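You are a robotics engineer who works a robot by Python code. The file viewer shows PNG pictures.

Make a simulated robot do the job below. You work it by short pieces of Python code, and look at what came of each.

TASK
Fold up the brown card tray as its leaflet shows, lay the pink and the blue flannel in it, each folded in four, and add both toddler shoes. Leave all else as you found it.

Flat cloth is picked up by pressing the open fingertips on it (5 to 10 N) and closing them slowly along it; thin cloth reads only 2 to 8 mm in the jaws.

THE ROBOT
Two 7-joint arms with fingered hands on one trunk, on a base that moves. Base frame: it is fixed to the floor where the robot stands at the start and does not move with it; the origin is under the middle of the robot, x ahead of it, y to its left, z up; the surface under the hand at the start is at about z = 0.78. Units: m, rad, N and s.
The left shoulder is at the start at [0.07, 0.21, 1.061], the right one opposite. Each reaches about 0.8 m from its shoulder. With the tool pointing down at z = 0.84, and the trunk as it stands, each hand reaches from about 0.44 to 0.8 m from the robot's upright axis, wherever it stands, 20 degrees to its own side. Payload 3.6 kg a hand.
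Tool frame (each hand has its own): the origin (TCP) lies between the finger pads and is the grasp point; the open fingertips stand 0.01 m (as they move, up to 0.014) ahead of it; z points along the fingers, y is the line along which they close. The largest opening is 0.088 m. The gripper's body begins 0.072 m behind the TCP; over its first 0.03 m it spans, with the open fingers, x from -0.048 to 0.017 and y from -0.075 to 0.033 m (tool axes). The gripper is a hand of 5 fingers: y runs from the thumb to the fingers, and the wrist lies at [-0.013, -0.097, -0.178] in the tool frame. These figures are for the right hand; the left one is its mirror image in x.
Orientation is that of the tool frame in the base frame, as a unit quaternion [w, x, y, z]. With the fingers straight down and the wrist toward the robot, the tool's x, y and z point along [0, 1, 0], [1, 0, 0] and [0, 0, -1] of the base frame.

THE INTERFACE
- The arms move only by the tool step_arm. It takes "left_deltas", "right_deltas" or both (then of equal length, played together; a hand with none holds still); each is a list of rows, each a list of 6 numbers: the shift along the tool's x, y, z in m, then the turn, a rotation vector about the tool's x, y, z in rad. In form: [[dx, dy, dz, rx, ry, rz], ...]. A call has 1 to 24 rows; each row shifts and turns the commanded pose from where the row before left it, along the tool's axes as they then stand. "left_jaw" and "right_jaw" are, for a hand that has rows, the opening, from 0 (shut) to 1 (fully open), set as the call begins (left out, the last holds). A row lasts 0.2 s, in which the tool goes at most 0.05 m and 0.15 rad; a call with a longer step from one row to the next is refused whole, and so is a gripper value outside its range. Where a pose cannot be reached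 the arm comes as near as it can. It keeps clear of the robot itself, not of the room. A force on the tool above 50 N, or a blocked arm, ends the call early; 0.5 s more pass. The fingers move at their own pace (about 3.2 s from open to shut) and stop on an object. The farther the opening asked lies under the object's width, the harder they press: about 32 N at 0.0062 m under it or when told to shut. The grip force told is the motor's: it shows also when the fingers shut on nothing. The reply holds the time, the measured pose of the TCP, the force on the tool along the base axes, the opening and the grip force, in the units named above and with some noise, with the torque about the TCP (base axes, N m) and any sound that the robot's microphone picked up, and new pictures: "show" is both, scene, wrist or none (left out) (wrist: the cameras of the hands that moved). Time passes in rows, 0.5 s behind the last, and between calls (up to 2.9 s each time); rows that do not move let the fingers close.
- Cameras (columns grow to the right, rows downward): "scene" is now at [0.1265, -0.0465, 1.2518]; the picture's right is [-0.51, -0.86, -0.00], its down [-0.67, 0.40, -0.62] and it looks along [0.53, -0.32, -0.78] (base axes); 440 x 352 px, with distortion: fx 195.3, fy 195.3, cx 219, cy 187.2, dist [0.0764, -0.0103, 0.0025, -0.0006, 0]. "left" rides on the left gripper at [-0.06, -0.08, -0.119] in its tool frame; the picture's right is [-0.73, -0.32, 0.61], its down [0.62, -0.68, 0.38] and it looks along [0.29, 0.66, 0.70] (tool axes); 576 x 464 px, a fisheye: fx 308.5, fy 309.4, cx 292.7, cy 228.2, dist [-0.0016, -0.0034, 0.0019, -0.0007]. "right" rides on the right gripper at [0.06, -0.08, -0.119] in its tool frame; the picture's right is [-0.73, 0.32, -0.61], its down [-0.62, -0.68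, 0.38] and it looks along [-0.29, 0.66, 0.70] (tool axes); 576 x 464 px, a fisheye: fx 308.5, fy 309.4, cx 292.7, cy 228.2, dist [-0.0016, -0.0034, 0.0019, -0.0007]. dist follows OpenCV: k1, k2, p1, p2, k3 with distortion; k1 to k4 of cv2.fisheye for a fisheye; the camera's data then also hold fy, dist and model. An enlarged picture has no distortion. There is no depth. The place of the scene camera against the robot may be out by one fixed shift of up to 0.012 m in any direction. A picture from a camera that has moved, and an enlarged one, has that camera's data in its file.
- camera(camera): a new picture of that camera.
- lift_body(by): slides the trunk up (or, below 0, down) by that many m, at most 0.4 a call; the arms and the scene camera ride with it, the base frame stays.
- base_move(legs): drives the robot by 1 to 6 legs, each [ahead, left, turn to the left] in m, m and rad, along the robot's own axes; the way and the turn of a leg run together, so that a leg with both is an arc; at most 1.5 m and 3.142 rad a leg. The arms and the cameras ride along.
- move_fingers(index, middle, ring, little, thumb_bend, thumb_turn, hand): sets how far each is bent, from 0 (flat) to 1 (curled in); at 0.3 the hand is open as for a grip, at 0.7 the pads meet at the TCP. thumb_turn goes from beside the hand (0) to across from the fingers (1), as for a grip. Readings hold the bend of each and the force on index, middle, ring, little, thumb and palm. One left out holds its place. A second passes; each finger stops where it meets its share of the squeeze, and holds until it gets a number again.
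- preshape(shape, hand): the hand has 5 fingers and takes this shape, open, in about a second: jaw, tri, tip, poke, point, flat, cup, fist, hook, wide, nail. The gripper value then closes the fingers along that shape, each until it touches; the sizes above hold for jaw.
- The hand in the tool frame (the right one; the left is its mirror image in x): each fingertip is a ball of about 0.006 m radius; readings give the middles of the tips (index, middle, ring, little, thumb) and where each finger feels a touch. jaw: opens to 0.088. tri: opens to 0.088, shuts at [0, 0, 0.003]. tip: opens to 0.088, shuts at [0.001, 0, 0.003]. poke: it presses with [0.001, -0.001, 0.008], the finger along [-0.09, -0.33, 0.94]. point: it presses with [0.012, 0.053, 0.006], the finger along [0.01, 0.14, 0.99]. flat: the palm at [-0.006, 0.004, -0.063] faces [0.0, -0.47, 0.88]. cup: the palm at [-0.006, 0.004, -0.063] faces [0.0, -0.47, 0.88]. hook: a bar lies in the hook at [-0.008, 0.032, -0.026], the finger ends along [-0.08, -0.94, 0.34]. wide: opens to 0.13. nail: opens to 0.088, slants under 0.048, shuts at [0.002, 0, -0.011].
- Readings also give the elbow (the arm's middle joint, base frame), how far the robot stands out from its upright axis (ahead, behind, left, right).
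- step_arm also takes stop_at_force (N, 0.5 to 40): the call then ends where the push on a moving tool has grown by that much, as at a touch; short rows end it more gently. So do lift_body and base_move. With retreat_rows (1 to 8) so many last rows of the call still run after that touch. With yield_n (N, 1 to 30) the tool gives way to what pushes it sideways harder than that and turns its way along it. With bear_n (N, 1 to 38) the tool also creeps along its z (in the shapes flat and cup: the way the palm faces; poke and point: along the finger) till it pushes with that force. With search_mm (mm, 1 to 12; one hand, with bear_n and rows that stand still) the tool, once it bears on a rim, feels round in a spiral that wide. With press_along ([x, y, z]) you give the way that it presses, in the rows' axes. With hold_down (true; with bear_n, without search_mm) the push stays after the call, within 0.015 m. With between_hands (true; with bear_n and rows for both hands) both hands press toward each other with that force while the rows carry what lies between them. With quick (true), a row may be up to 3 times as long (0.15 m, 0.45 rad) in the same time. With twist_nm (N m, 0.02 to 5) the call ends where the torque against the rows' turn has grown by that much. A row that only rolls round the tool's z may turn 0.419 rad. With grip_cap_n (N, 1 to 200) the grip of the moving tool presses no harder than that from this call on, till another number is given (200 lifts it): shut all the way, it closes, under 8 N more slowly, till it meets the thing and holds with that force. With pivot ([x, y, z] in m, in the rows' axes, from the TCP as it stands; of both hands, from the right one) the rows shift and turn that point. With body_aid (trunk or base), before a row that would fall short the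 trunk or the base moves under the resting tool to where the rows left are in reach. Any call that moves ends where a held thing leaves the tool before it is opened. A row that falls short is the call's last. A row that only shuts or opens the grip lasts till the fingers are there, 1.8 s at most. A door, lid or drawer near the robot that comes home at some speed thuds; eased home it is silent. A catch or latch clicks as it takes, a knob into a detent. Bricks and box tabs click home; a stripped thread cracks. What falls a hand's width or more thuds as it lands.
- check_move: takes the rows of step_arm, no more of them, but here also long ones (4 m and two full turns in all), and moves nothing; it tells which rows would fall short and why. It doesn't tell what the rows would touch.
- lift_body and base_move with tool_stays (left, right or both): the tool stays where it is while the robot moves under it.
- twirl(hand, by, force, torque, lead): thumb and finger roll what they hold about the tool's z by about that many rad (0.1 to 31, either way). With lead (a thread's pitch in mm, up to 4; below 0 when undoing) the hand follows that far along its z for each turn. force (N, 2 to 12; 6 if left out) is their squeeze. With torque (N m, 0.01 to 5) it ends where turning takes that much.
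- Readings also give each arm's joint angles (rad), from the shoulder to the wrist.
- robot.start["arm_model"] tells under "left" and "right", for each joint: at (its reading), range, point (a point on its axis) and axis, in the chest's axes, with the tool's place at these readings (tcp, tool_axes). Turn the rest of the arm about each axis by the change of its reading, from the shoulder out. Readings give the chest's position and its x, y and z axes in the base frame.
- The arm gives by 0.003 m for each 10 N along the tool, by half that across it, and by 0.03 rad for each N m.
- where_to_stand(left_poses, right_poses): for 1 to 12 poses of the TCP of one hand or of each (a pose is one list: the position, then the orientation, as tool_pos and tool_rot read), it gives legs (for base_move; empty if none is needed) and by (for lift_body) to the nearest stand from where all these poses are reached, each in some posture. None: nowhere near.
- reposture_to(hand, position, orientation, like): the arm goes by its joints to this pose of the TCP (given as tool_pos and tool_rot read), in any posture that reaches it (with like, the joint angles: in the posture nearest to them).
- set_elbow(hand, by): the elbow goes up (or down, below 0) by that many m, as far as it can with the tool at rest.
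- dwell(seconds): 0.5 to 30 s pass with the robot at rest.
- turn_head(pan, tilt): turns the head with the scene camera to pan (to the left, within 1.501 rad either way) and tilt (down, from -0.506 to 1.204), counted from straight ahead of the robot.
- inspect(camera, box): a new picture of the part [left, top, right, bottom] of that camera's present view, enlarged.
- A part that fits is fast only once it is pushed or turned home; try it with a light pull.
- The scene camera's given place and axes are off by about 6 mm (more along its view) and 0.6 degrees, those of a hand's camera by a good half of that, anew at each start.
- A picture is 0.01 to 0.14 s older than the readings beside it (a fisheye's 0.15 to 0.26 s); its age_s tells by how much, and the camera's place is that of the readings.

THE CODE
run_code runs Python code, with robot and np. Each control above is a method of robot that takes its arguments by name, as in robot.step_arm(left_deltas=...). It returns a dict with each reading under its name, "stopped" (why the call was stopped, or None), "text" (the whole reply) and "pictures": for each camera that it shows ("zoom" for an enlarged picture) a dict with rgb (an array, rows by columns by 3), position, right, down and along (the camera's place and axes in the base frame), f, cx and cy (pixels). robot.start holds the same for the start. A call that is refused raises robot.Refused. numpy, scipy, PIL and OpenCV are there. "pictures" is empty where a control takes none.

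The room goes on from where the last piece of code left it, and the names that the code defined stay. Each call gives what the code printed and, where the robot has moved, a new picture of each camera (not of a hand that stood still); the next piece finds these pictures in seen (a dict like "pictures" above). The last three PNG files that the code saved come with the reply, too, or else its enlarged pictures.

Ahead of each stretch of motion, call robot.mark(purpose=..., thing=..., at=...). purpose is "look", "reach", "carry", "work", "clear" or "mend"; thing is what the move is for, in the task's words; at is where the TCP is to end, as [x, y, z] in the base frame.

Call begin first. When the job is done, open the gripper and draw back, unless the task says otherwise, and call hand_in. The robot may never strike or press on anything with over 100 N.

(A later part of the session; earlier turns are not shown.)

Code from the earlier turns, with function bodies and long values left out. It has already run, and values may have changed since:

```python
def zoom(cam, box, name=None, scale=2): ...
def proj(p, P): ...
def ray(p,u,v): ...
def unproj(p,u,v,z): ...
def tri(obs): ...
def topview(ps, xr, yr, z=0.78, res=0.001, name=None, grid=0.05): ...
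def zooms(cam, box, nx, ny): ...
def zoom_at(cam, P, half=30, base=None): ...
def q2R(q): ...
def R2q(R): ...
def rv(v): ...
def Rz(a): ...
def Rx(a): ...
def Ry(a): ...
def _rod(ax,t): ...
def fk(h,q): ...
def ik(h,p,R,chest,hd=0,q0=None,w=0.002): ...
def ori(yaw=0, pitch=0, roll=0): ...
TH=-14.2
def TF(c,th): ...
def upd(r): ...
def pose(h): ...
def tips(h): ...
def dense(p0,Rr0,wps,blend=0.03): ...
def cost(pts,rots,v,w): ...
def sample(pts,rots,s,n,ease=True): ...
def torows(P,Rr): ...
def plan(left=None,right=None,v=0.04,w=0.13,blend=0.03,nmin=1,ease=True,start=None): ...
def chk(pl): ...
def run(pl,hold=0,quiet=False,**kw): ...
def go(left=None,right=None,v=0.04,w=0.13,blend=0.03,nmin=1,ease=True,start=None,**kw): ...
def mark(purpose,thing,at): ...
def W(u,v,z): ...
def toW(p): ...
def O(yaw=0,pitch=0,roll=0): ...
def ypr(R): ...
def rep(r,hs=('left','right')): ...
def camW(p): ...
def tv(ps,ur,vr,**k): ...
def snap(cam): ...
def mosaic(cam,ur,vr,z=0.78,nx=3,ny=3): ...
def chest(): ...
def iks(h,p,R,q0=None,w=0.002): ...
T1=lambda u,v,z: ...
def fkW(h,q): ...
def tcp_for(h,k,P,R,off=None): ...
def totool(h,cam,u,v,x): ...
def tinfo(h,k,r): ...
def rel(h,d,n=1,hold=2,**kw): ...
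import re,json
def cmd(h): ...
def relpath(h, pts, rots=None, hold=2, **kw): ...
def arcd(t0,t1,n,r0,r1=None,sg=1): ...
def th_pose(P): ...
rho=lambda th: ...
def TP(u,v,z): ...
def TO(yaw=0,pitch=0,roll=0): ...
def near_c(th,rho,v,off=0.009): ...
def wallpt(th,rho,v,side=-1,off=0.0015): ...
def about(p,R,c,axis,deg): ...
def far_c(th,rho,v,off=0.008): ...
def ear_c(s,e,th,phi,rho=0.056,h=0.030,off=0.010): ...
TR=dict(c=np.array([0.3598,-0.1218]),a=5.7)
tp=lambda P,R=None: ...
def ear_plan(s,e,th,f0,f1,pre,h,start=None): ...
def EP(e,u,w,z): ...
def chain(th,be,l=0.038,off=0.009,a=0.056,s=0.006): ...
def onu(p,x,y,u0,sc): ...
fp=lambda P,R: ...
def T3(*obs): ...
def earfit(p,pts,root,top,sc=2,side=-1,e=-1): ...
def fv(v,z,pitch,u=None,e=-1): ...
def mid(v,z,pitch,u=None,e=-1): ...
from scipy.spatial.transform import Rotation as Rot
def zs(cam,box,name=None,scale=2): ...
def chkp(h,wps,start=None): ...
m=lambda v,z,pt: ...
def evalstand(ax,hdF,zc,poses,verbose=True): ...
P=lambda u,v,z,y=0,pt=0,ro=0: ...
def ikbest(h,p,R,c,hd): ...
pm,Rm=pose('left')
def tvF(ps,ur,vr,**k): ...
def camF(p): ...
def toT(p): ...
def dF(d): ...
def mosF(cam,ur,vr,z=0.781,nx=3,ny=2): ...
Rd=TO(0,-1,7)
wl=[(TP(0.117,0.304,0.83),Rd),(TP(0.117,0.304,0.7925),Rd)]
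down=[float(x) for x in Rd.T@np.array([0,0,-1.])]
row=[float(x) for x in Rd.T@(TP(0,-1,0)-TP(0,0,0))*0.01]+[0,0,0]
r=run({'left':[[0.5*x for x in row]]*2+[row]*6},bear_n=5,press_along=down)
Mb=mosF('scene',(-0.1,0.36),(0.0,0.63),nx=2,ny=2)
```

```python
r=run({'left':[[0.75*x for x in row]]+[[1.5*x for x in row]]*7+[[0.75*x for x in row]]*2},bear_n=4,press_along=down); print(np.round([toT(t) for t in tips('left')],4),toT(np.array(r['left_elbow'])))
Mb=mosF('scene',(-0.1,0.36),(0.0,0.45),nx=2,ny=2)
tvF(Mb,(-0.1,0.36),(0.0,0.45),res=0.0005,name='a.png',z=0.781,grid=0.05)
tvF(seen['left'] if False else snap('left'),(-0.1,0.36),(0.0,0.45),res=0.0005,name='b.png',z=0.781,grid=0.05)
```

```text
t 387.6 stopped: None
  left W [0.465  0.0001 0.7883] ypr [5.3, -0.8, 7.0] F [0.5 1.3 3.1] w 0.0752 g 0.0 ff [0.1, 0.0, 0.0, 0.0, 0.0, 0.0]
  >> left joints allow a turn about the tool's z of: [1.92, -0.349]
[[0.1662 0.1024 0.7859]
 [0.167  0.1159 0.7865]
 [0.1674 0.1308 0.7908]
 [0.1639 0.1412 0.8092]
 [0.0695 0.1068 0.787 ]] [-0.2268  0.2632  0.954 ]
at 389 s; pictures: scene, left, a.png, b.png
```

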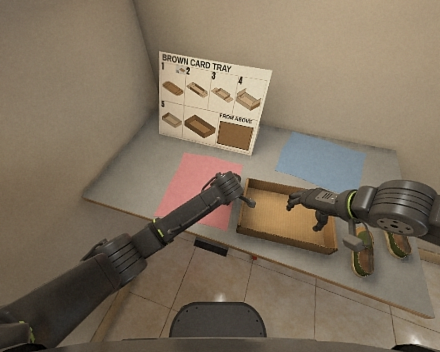

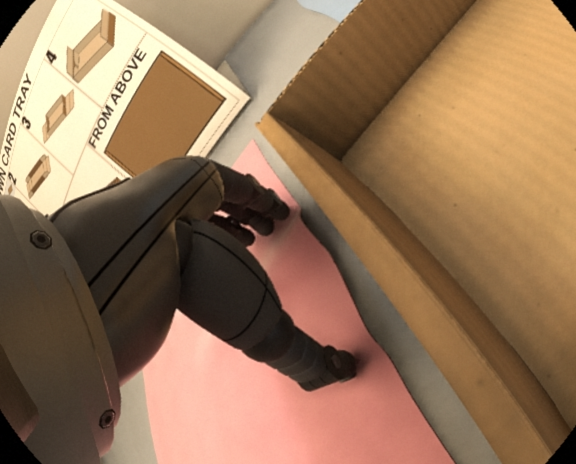

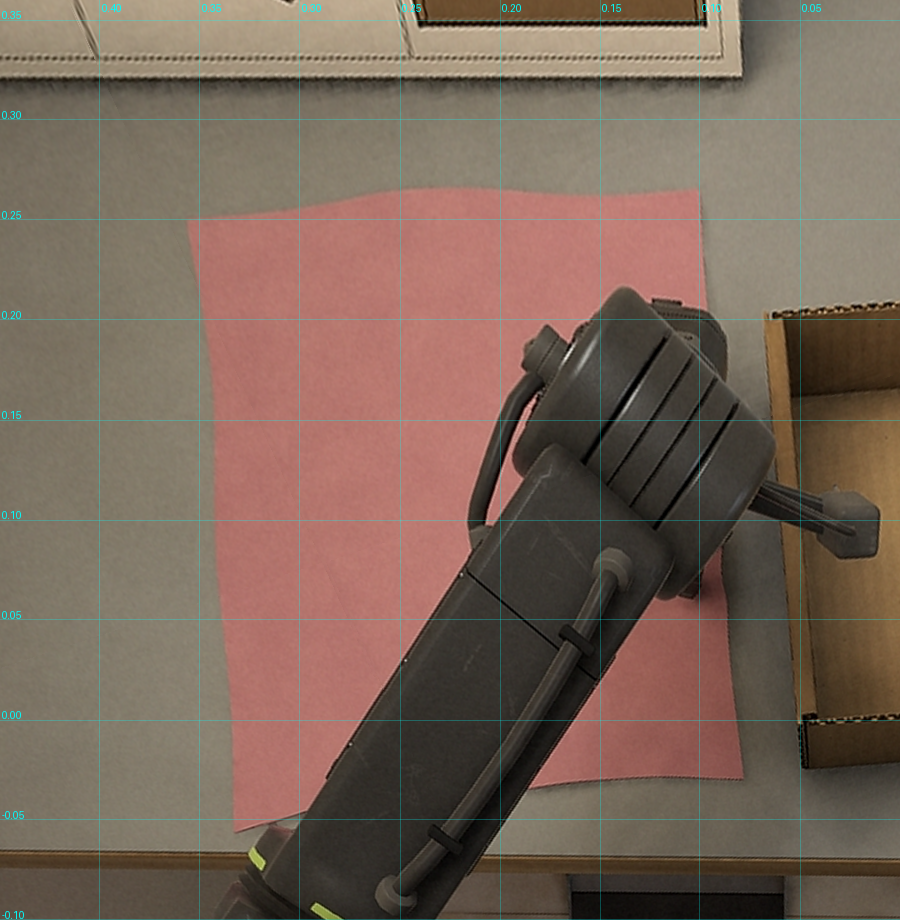

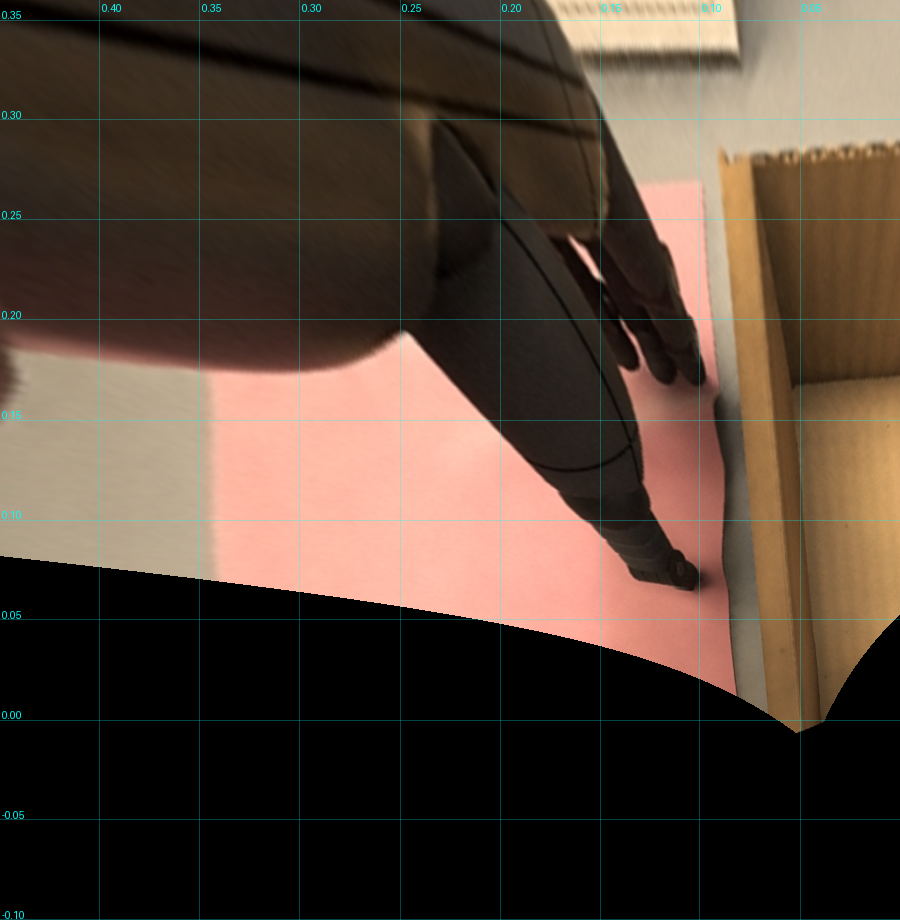

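```python
from scipy.ndimage import gaussian_filter1d
from scipy.spatial.transform import Slerp
def plan2(wl,wr,v=0.04,w=0.13,sm=0.18,start=None,ease=True,nmin=1,ret=False):
    K=60; D={}; n=len(wl); s=np.linspace(0,n,n*K+1)
    for h,wps in (('left',wl),('right',wr)):
        if wps is None: continue
        st=start[h] if start and h in start else pose(h)
        Pp=np.array([st[0]]+[x[0] for x in wps]); Rs=Rot.from_matrix(np.array([st[1]]+[x[1] for x in wps]))
        pts=np.stack([np.interp(s,np.arange(n+1),Pp[:,k]) for k in range(3)],1)
        rvs=(Rs[0].inv()*Slerp(np.arange(n+1),Rs)(s)).as_rotvec()
        def smo(a):
            e=np.concatenate([2*a[0]-a[K:0:-1],a,2*a[-1]-a[-2:-K-2:-1]]); return gaussian_filter1d(e,sm*K,axis=0)[K:-K] if sm else a
        D[h]=(smo(pts),Rs[0]*Rot.from_rotvec(smo(rvs)))
    c=np.zeros(len(s)-1)
    for pts,rr in D.values():
        c=np.maximum(c,np.maximum(np.linalg.norm(np.diff(pts,axis=0),axis=1)/v,(rr[:-1].inv()*rr[1:]).magnitude()/w))
    C=np.concatenate([[0],np.cumsum(c+1e-9)]); N=max(nmin,int(np.ceil(C[-1]+(1.0 if ease else 0))))
    sp=np.ones(N)
    if ease and N>3: sp[0]=sp[-1]=0.5
    ti=np.concatenate([[0],np.cumsum(sp)])/sp.sum()*C[-1]; idx=np.interp(ti,C,np.arange(len(s)))
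    out={}; tr={}
    for h,(pts,rr) in D.items():
        pp=np.stack([np.interp(idx,np.arange(len(s)),pts[:,k]) for k in range(3)],1); R_=Slerp(np.arange(len(s)),rr)(np.clip(idx,0,len(s)-1)).as_matrix()
        out[h]=[[float(x) for x in R_[i].T@(pp[i+1]-pp[i])]+[float(x) for x in Rot.from_matrix(R_[i].T@R_[i+1]).as_rotvec()] for i in range(N)]; tr[h]=(pp,R_)
    return (out,tr) if ret else out
def gap(tr):
    def pts(h,p,R):
        sx=1 if h=='right' else -1
        L=[([0.06*sx,-0.08,-0.119],0.028),([-0.013*sx,-0.097,-0.178],0.055),([-0.013*sx,-0.04,-0.11],0.04),([-0.013*sx,0.0,-0.07],0.04),([0,0.04,-0.02],0.02),([-0.03*sx,0.04,-0.02],0.02),([0,-0.04,-0.02],0.018)]
        return [(p+R@np.array(a),r_) for a,r_ in L]
    return [round(min(np.linalg.norm(a-b)-ra-rb for a,ra in pts('left',pl_,Rl) for b,rb in pts('right',pr_,Rr)),3) for pl_,Rl,pr_,Rr in zip(*tr['left'],*tr['right'])]
def chk2(wl,wr,start=None):
    kw={}
    for h,wps in (('left',wl),('right',wr)):
        p0,R0=(start or {}).get(h) or pose(h); rows=[]
        for p1,R1 in wps:
            rows.append([float(x) for x in R0.T@(p1-p0)]+[float(x) for x in Rot.from_matrix(R0.T@R1).as_rotvec()]); p0,R0=p1,R1
        kw[h+'_deltas']=rows
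    q=robot.check_move(**kw); print(re.sub(r'\n(left|right) fingertips.*','',q['text'])); return q
Lp=P(0.102,0.306,0.793,5,-1,5); Rp=P(0.117,0.127,0.793,9,-1,-5)
wl=[P(0.117,0.11,0.825,0,-1,7),P(0.107,0.24,0.845,3,-1,6),P(0.102,0.306,0.83,5,-1,5),Lp]
wr=[P(0.03,-0.095,0.915,52),P(0.085,0.03,0.89,22,-1,-2),P(0.117,0.130,0.862,9,-1,-5),Rp]
stL=cmd('left')
pl,tr=plan2(wl,wr,v=0.032,start={'left':stL},ret=True); print(len(pl['left']),gap(tr)); print(np.round(toT(tr['right'][0]),3))
q=chk2(wl+[P(0.16,0.306,0.90,5,-5,3),P(0.24,0.306,0.945,5,-10,0),P(0.07,0.30,0.80,5,-20,0)],wr+[P(0.175,0.127,0.90,9,-5,-3),P(0.255,0.127,0.945,9,-10,0),P(0.085,0.121,0.80,9,-20,0)])
```

```text
12 [np.float64(0.065), np.float64(0.058), np.float64(0.057), np.float64(0.066), np.float64(0.079), np.float64(0.083), np.float64(0.069), np.float64(0.048), np.float64(0.027), np.float64(0.007), np.float64(-0.007), np.float64(-0.01), np.float64(-0.01)]
[[ 0.021 -0.104  0.92 ]
 [ 0.025 -0.101  0.918]
 [ 0.035 -0.084  0.913]
 [ 0.047 -0.056  0.907]
 [ 0.06  -0.028  0.902]
 [ 0.072  0.     0.896]
 [ 0.084  0.029  0.89 ]
 [ 0.094  0.057  0.882]
 [ 0.103  0.086  0.874]
 [ 0.112  0.114  0.865]
 [ 0.117  0.129  0.84 ]
 [ 0.117  0.128  0.809]
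 [ 0.117  0.127  0.793]]
every row is in reach
at 391 s; pictures: scene
```

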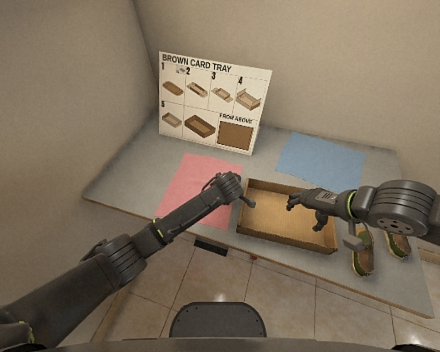

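```python
Lp=P(0.101,0.314,0.793,-2,-1,4); Rp=P(0.118,0.121,0.793,13,-1,-4)
wl=[P(0.117,0.11,0.825,0,-1,7),P(0.107,0.25,0.845,0,-1,5),P(0.101,0.314,0.83,-2,-1,4),Lp]
wr=[P(0.03,-0.095,0.915,52),P(0.085,0.03,0.89,24,-1,-2),P(0.118,0.126,0.862,13,-1,-4),Rp]
pl,tr=plan2(wl,wr,v=0.03,start={'left':stL},ret=True); print(min(gap(tr)))
mark('reach','pink flannel',Lp[0])
r=run(pl,left_jaw=0.56,right_jaw=0.56,quiet=True); print(r['stopped'])
Z=[[0.]*6]
r=run({'left':Z*5,'right':Z*5},bear_n=7)
for h in ('left','right'): print(np.round(toT(tips(h)),4), r[h+'_joint angles'], np.round(toT(np.array(r[h+'_elbow'])),2))
S=zs('scene',[120,130,280,260],'a.png',3)
```

```text
0.023
None
t 396.6 stopped: None
  left W [0.4302 0.2037 0.7905] ypr [3.9, -0.9, 3.9] F [ 1.2 -0.6  8.5] w 0.0494 g 0.0 ff [0.0, 0.0, 0.1, 0.1, 0.0, 0.0]
  right W [0.4648 0.0144 0.7908] ypr [18.8, -0.7, -3.9] F [0.7 1.2 9.2] w 0.05 g 0.0 ff [0.0, 0.1, 0.1, 0.1, 0.0, 0.1]
  >> left joints allow a turn about the tool's z of: [1.571, -0.873] | right joints allow a turn about the tool's z of: [1.222, -1.047]
[[0.1327 0.3084 0.7874]
 [0.1329 0.3219 0.7889]
 [0.1338 0.3354 0.7916]
 [0.1366 0.3477 0.8035]
 [0.071  0.3148 0.7868]] [0.534, 0.524, -0.787, 1.525, 0.454, -0.981, 0.34] [-0.28  0.39  0.98]
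[[0.146  0.1334 0.7876]
 [0.1488 0.1195 0.7892]
 [0.1531 0.1059 0.7934]
 [0.1551 0.095  0.8024]
 [0.0878 0.1151 0.7877]] [1.237, 0.295, -1.932, 1.552, 0.515, -1.227, 1.745] [ 0.03 -0.16  1.1 ]
at 397 s; pictures: scene, right, left, a.png
```

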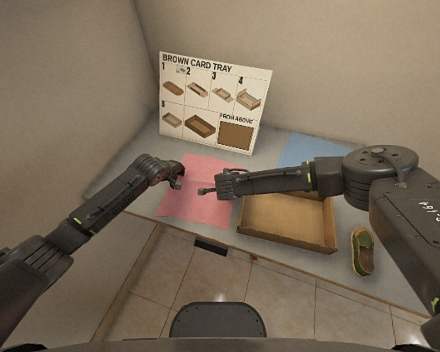

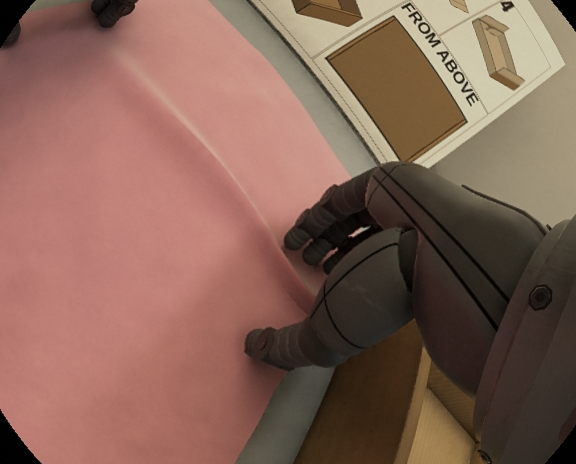

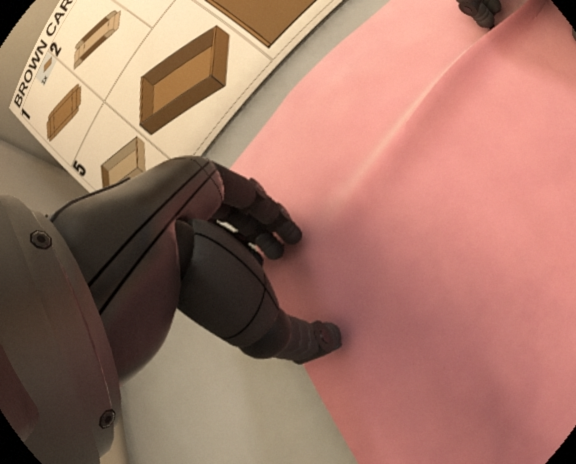

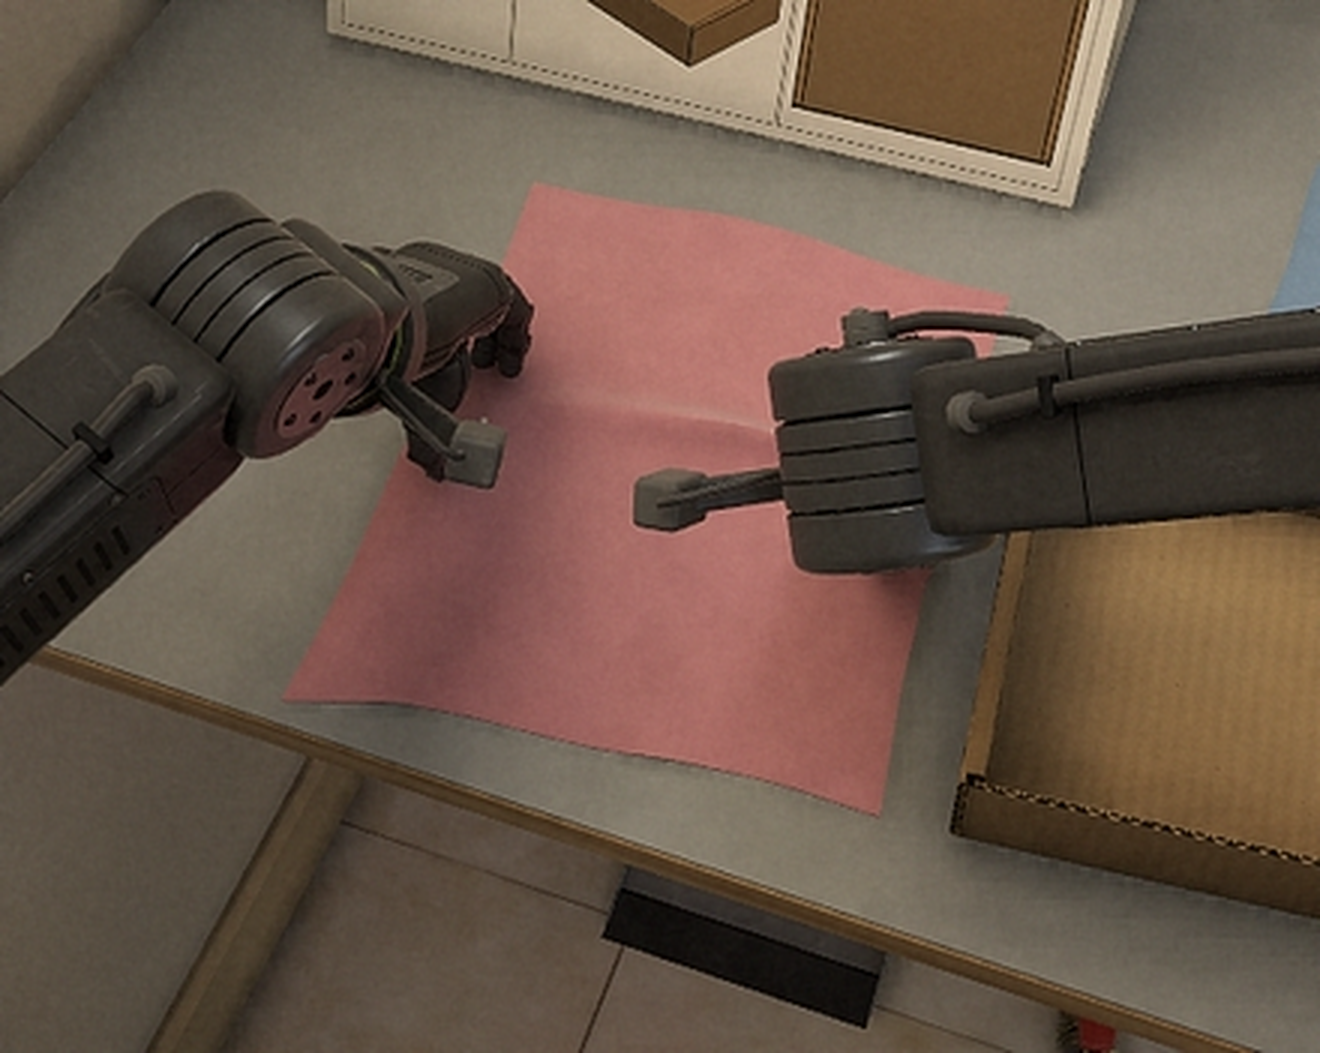

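```python
mark('work','pink flannel',Lp[0])
r=run({'left':Z*11,'right':Z*11},bear_n=7,left_jaw=0.0,right_jaw=0.0)
for h in ('left','right'): print(np.round(toT(tips(h)),4))
S=zs('scene',[120,130,280,260],'a.png',3)
```

```text
t 401.1 stopped: None
  left W [0.4299 0.2031 0.7908] ypr [4.0, -1.3, 3.9] F [ 1.2 -1.5  6.4] w 0.0 g 32.1 ff [0.0, 0.0, 0.1, 0.0, 0.1, 0.0]
  right W [0.4647 0.0142 0.7908] ypr [18.8, -1.1, -4.0] F [-0.8  0.1  6.7] w 0.0 g 32.5 ff [0.1, 0.0, 0.0, 0.1, 0.1, 0.1]
  >> left joints allow a turn about the tool's z of: [1.571, -0.873] | right joints allow a turn about the tool's z of: [1.222, -1.047]
[[0.102  0.3082 0.7877]
 [0.1032 0.3226 0.7875]
 [0.0997 0.3358 0.7921]
 [0.1027 0.3481 0.8029]
 [0.0934 0.3135 0.7877]]
[[0.117  0.1257 0.7872]
 [0.1184 0.1116 0.7873]
 [0.1212 0.0988 0.7918]
 [0.1584 0.0951 0.8038]
 [0.1064 0.1185 0.7885]]
at 401 s; pictures: scene, right, left, a.png
```

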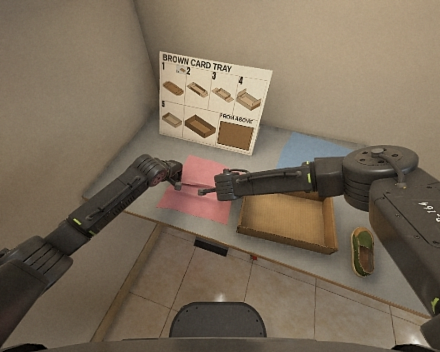

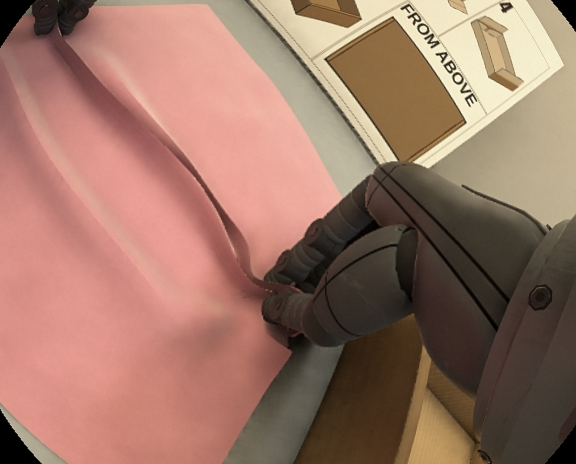

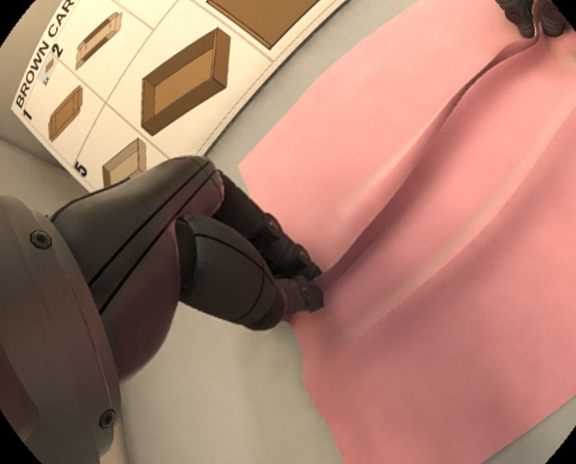

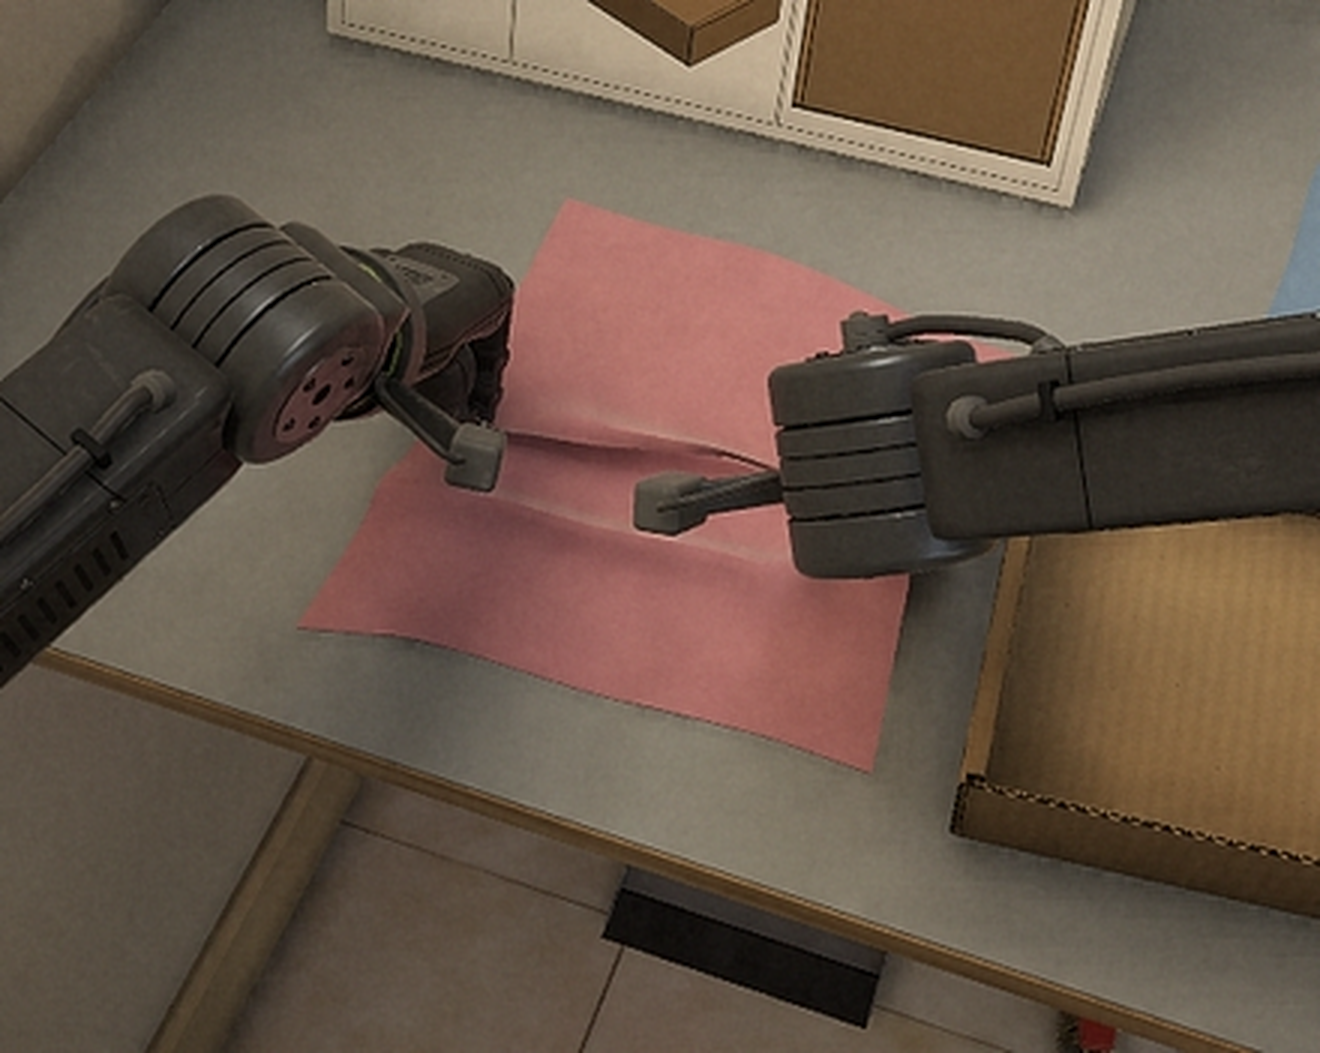

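```python
def pair(u,z,pt,dv=0.0,rl=4,sp=0.0):
    return P(u-0.0085,0.314+dv+sp,z,-2,pt,rl),P(u+0.0085,0.121+dv-sp,z,13,pt,-rl)
W_=[pair(0.1095,0.83,-1),pair(0.125,0.89,-3,sp=0.001),pair(0.17,0.935,-6,rl=2,sp=0.001),pair(0.235,0.94,-8,rl=0,sp=0.001)]
st={'left':cmd('left'),'right':cmd('right')}
pl=plan2([x[0] for x in W_],[x[1] for x in W_],v=0.02,start=st)
mark('work','pink flannel',W_[-1][0][0])
r=run(pl,hold=1); lastL,lastR=W_[-1]
S=zs('scene',[120,90,300,240],'a.png',3)
```

```text
t 404.5 stopped: None
  left W [0.5538 0.2164 0.94  ] ypr [3.4, -7.7, 0.3] F [ 0.  -0.9 -0.4] w 0.0 g 32.2 ff [0.1, 0.0, 0.0, 0.0, 0.0, 0.0]
  right W [0.5901 0.0244 0.9407] ypr [18.6, -8.0, -0.1] F [-0.2  0.3  0. ] w 0.0 g 31.9 ff [0.1, 0.0, 0.0, 0.0, 0.0, 0.0]
  >> left joints allow a turn about the tool's z of: [1.047, -0.873] | right joints allow a turn about the tool's z of: [1.222, -0.698]
at 405 s; pictures: scene, right, left, a.png
```

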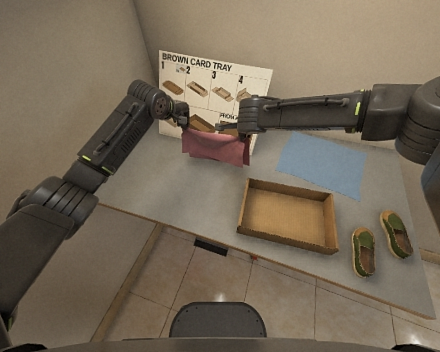

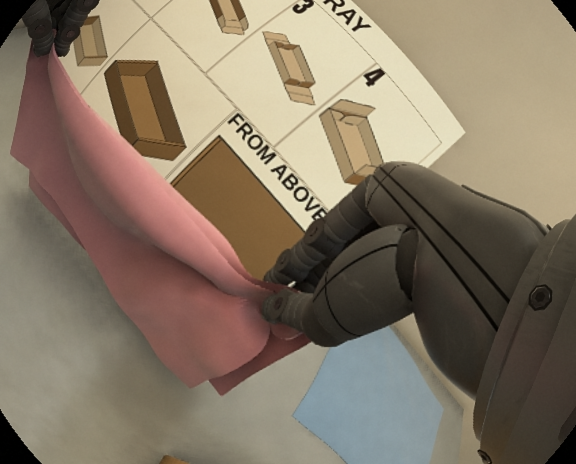

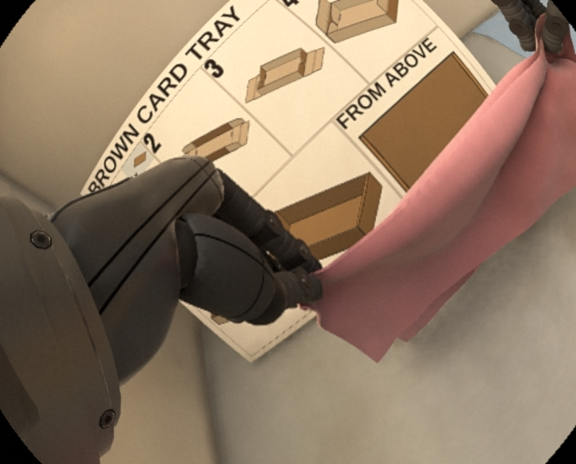

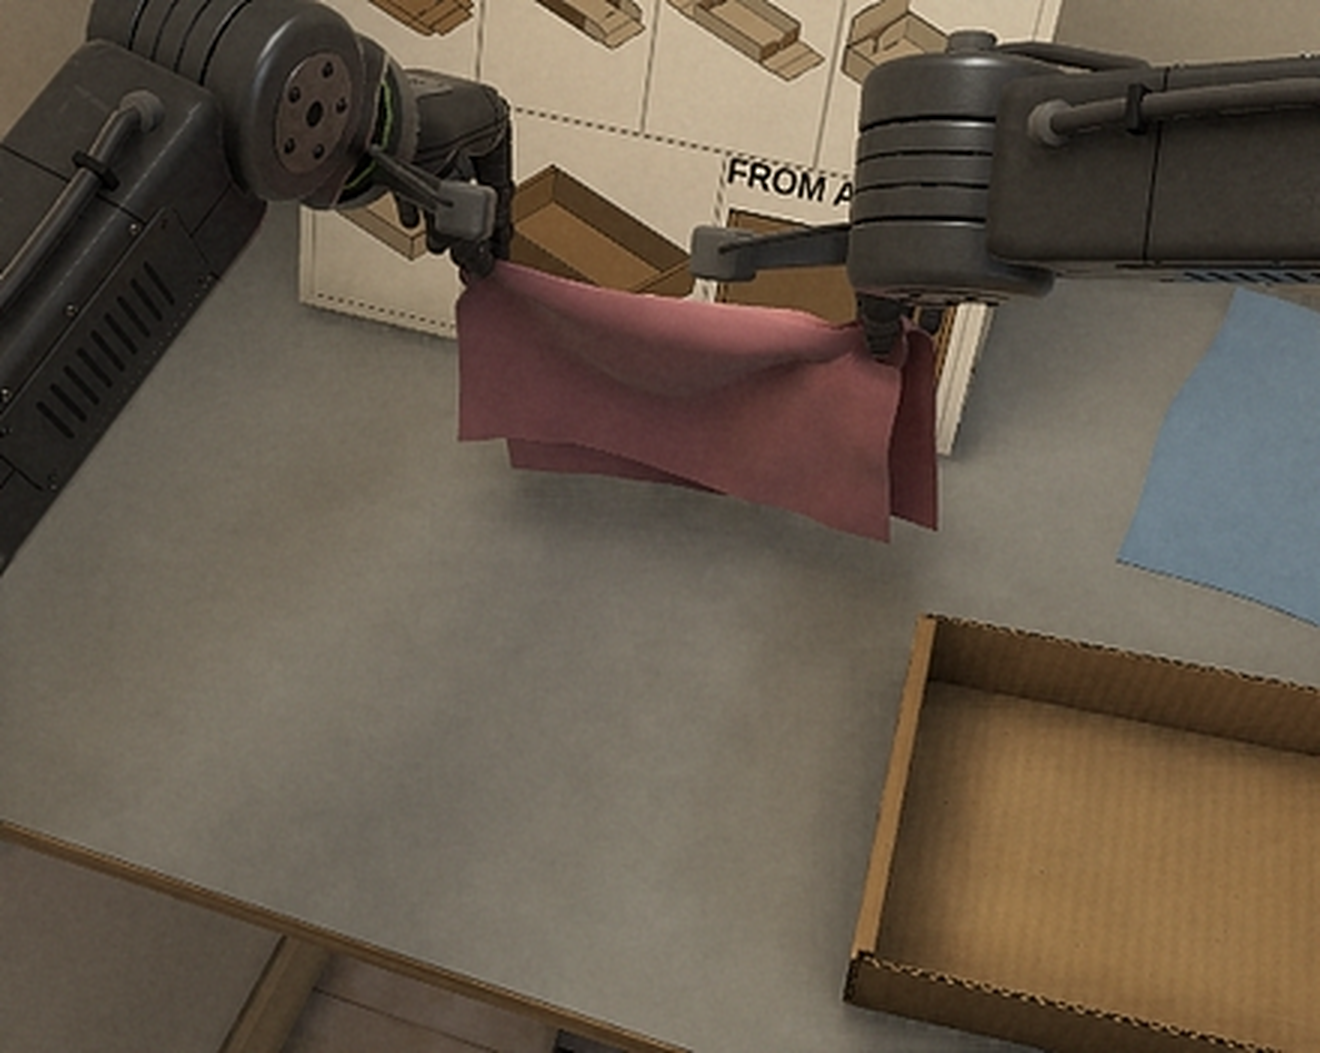

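```python
Lc=seen['left']; Rc=seen['right']
print('near-left',T3((S,459/3,441/3),(Lc,378,362),(Rc,11,153)))
print('far-left',T3((S,511/3,467/3),(Lc,407,342),(Rc,28,187)))
print('near-right',T3((S,889/3,542/3),(Rc,192,388)))
print('far-right',T3((S,937/3,530/3),(Rc,223,395)))
print(np.round(toT(tips('left')),3)[[0,4]],np.round(toT(tips('right')),3)[[0,4]])
a=zs('left',[250,220,430,380],'b.png'); b=zs('right',[170,240,350,410],'c.png')
```

```text
near-left (array([0.2171, 0.3422, 0.8119]), array([2.1, 3.3, 1.3]))
far-left (array([0.2251, 0.3167, 0.7895]), array([1.8, 3.2, 2.2]))
near-right (array([0.2127, 0.092 , 0.8207]), array([0.1, 0.1]))
far-right (array([0.2243, 0.0696, 0.8253]), array([0.5, 0.5]))
[[0.231 0.308 0.936]
 [0.222 0.312 0.937]] [[0.245 0.125 0.938]
 [0.233 0.116 0.937]]
at 408 s; pictures: b.png, c.png
```

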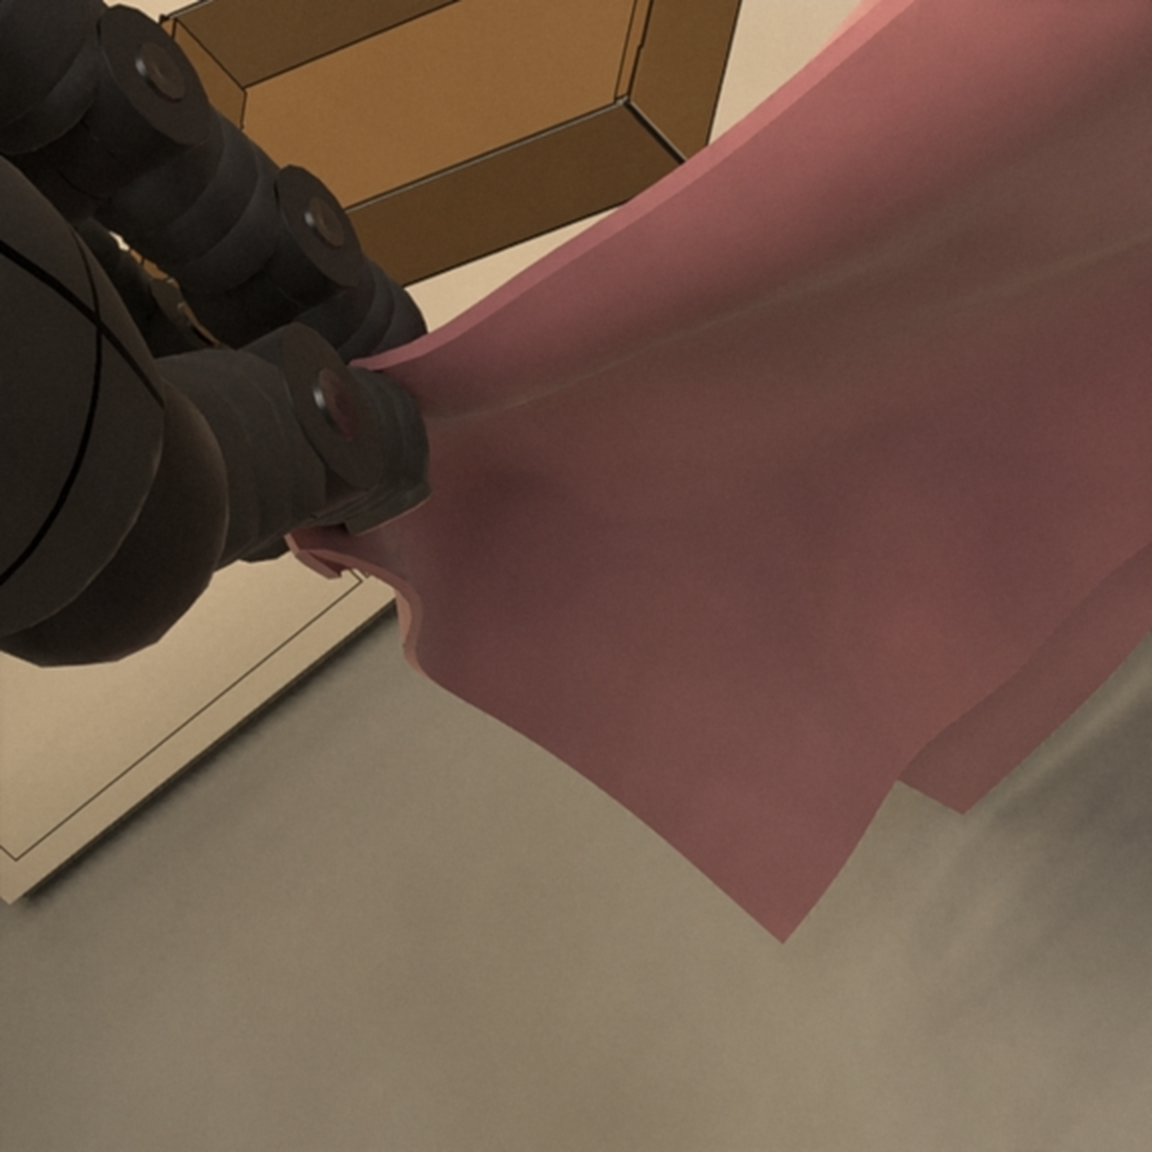

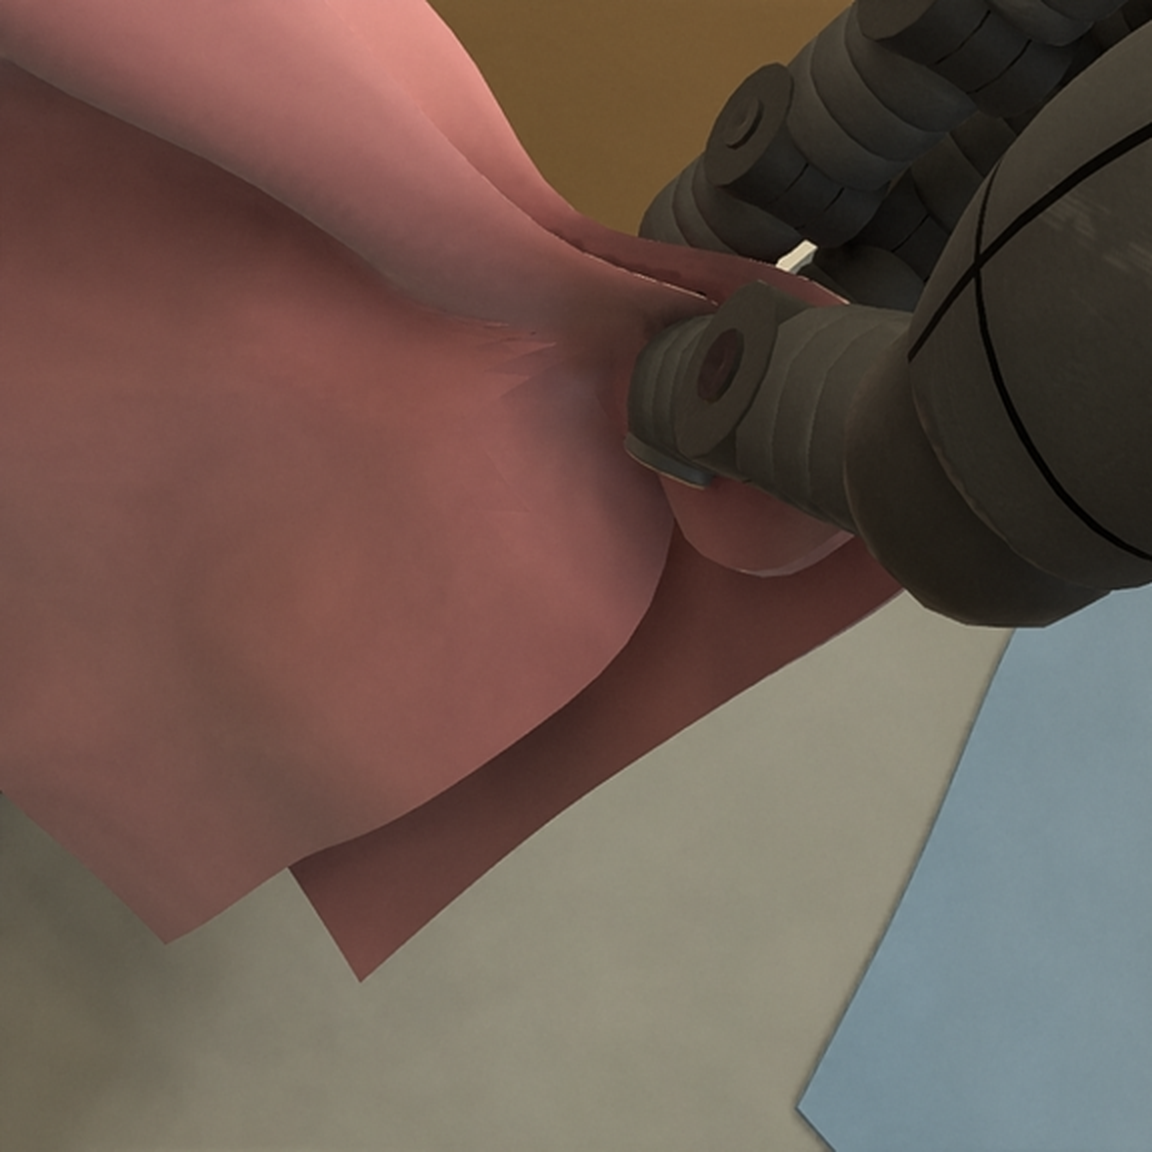

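```python
W_=[pair(0.20,0.905,-11,rl=0,sp=0.002),pair(0.135,0.845,-16,rl=0,sp=0.002),pair(0.075,0.808,-20,rl=0,sp=0.002),pair(0.045,0.797,-20,rl=0,sp=0.002)]
st={'left':lastL,'right':lastR}
q=chk2([x[0] for x in W_],[x[1] for x in W_],st)
if 'every row' in q['text']:
    pl=plan2([x[0] for x in W_],[x[1] for x in W_],v=0.016,start=st)
    mark('work','pink flannel',W_[-1][0][0])
    r=run(pl,hold=1); lastL,lastR=W_[-1]
    S=zs('scene',[120,130,280,260],'a.png',3)
```

```text
every row is in reach
t 416.3 stopped: None
  left W [0.3643 0.1998 0.7976] ypr [3.5, -19.9, 0.1] F [ 1.2 -0.7  1.2] w 0.0 g 32.5 ff [0.1, 0.0, 0.0, 0.1, 0.0, 0.0]
  right W [0.4012 0.0053 0.7982] ypr [18.8, -19.9, -0.1] F [1.  0.4 0.4] w 0.0 g 32.1 ff [0.0, 0.0, 0.1, 0.0, 0.0, 0.1]
  >> left joints allow a turn about the tool's z of: [0.524, -1.222] | right joints allow a turn about the tool's z of: [0.524, -5.061]
at 416 s; pictures: scene, right, left, a.png
```

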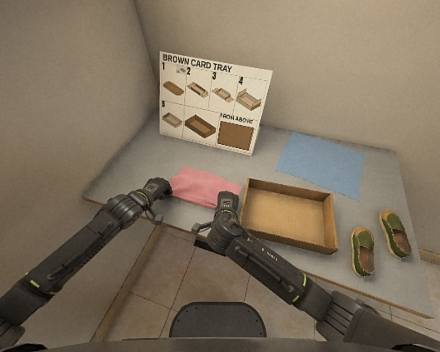

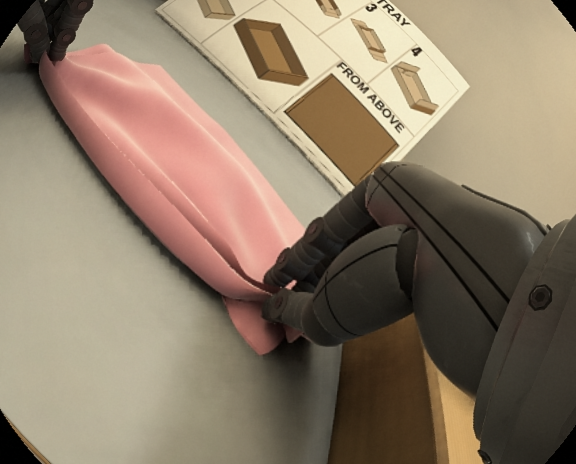

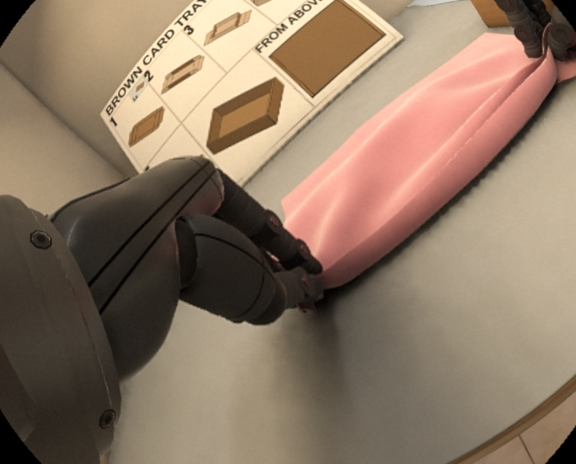

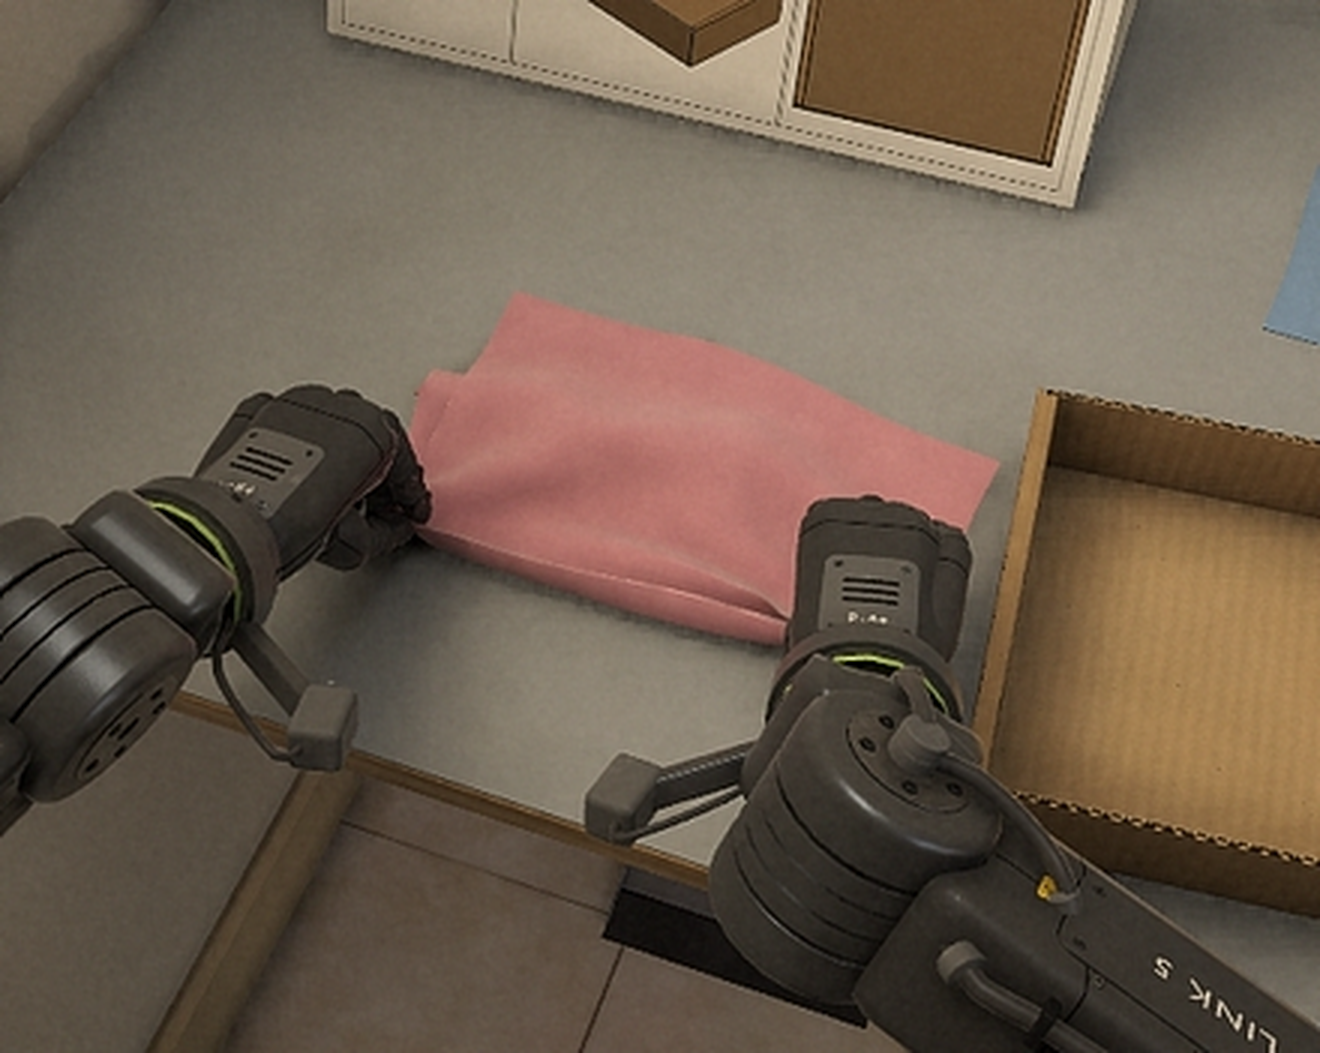

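```python
a=zs('right',[190,220,380,400],'b.png'); b=zs('right',[10,10,250,200],'c.png')
Mb=mosF('scene',(-0.05,0.26),(0.03,0.40),nx=2,ny=2)
tvF(Mb,(-0.05,0.26),(0.03,0.40),res=0.0004,name='a.png',z=0.783,grid=0.02)
print(np.round(toT(unproj(seen['right'],260,354,0.782)),3),np.round(toT(unproj(seen['right'],224,298,0.782)),3))
```

```text
[0.023 0.107 0.782] [0.034 0.137 0.782]
at 416 s; pictures: b.png, c.png, a.png
```

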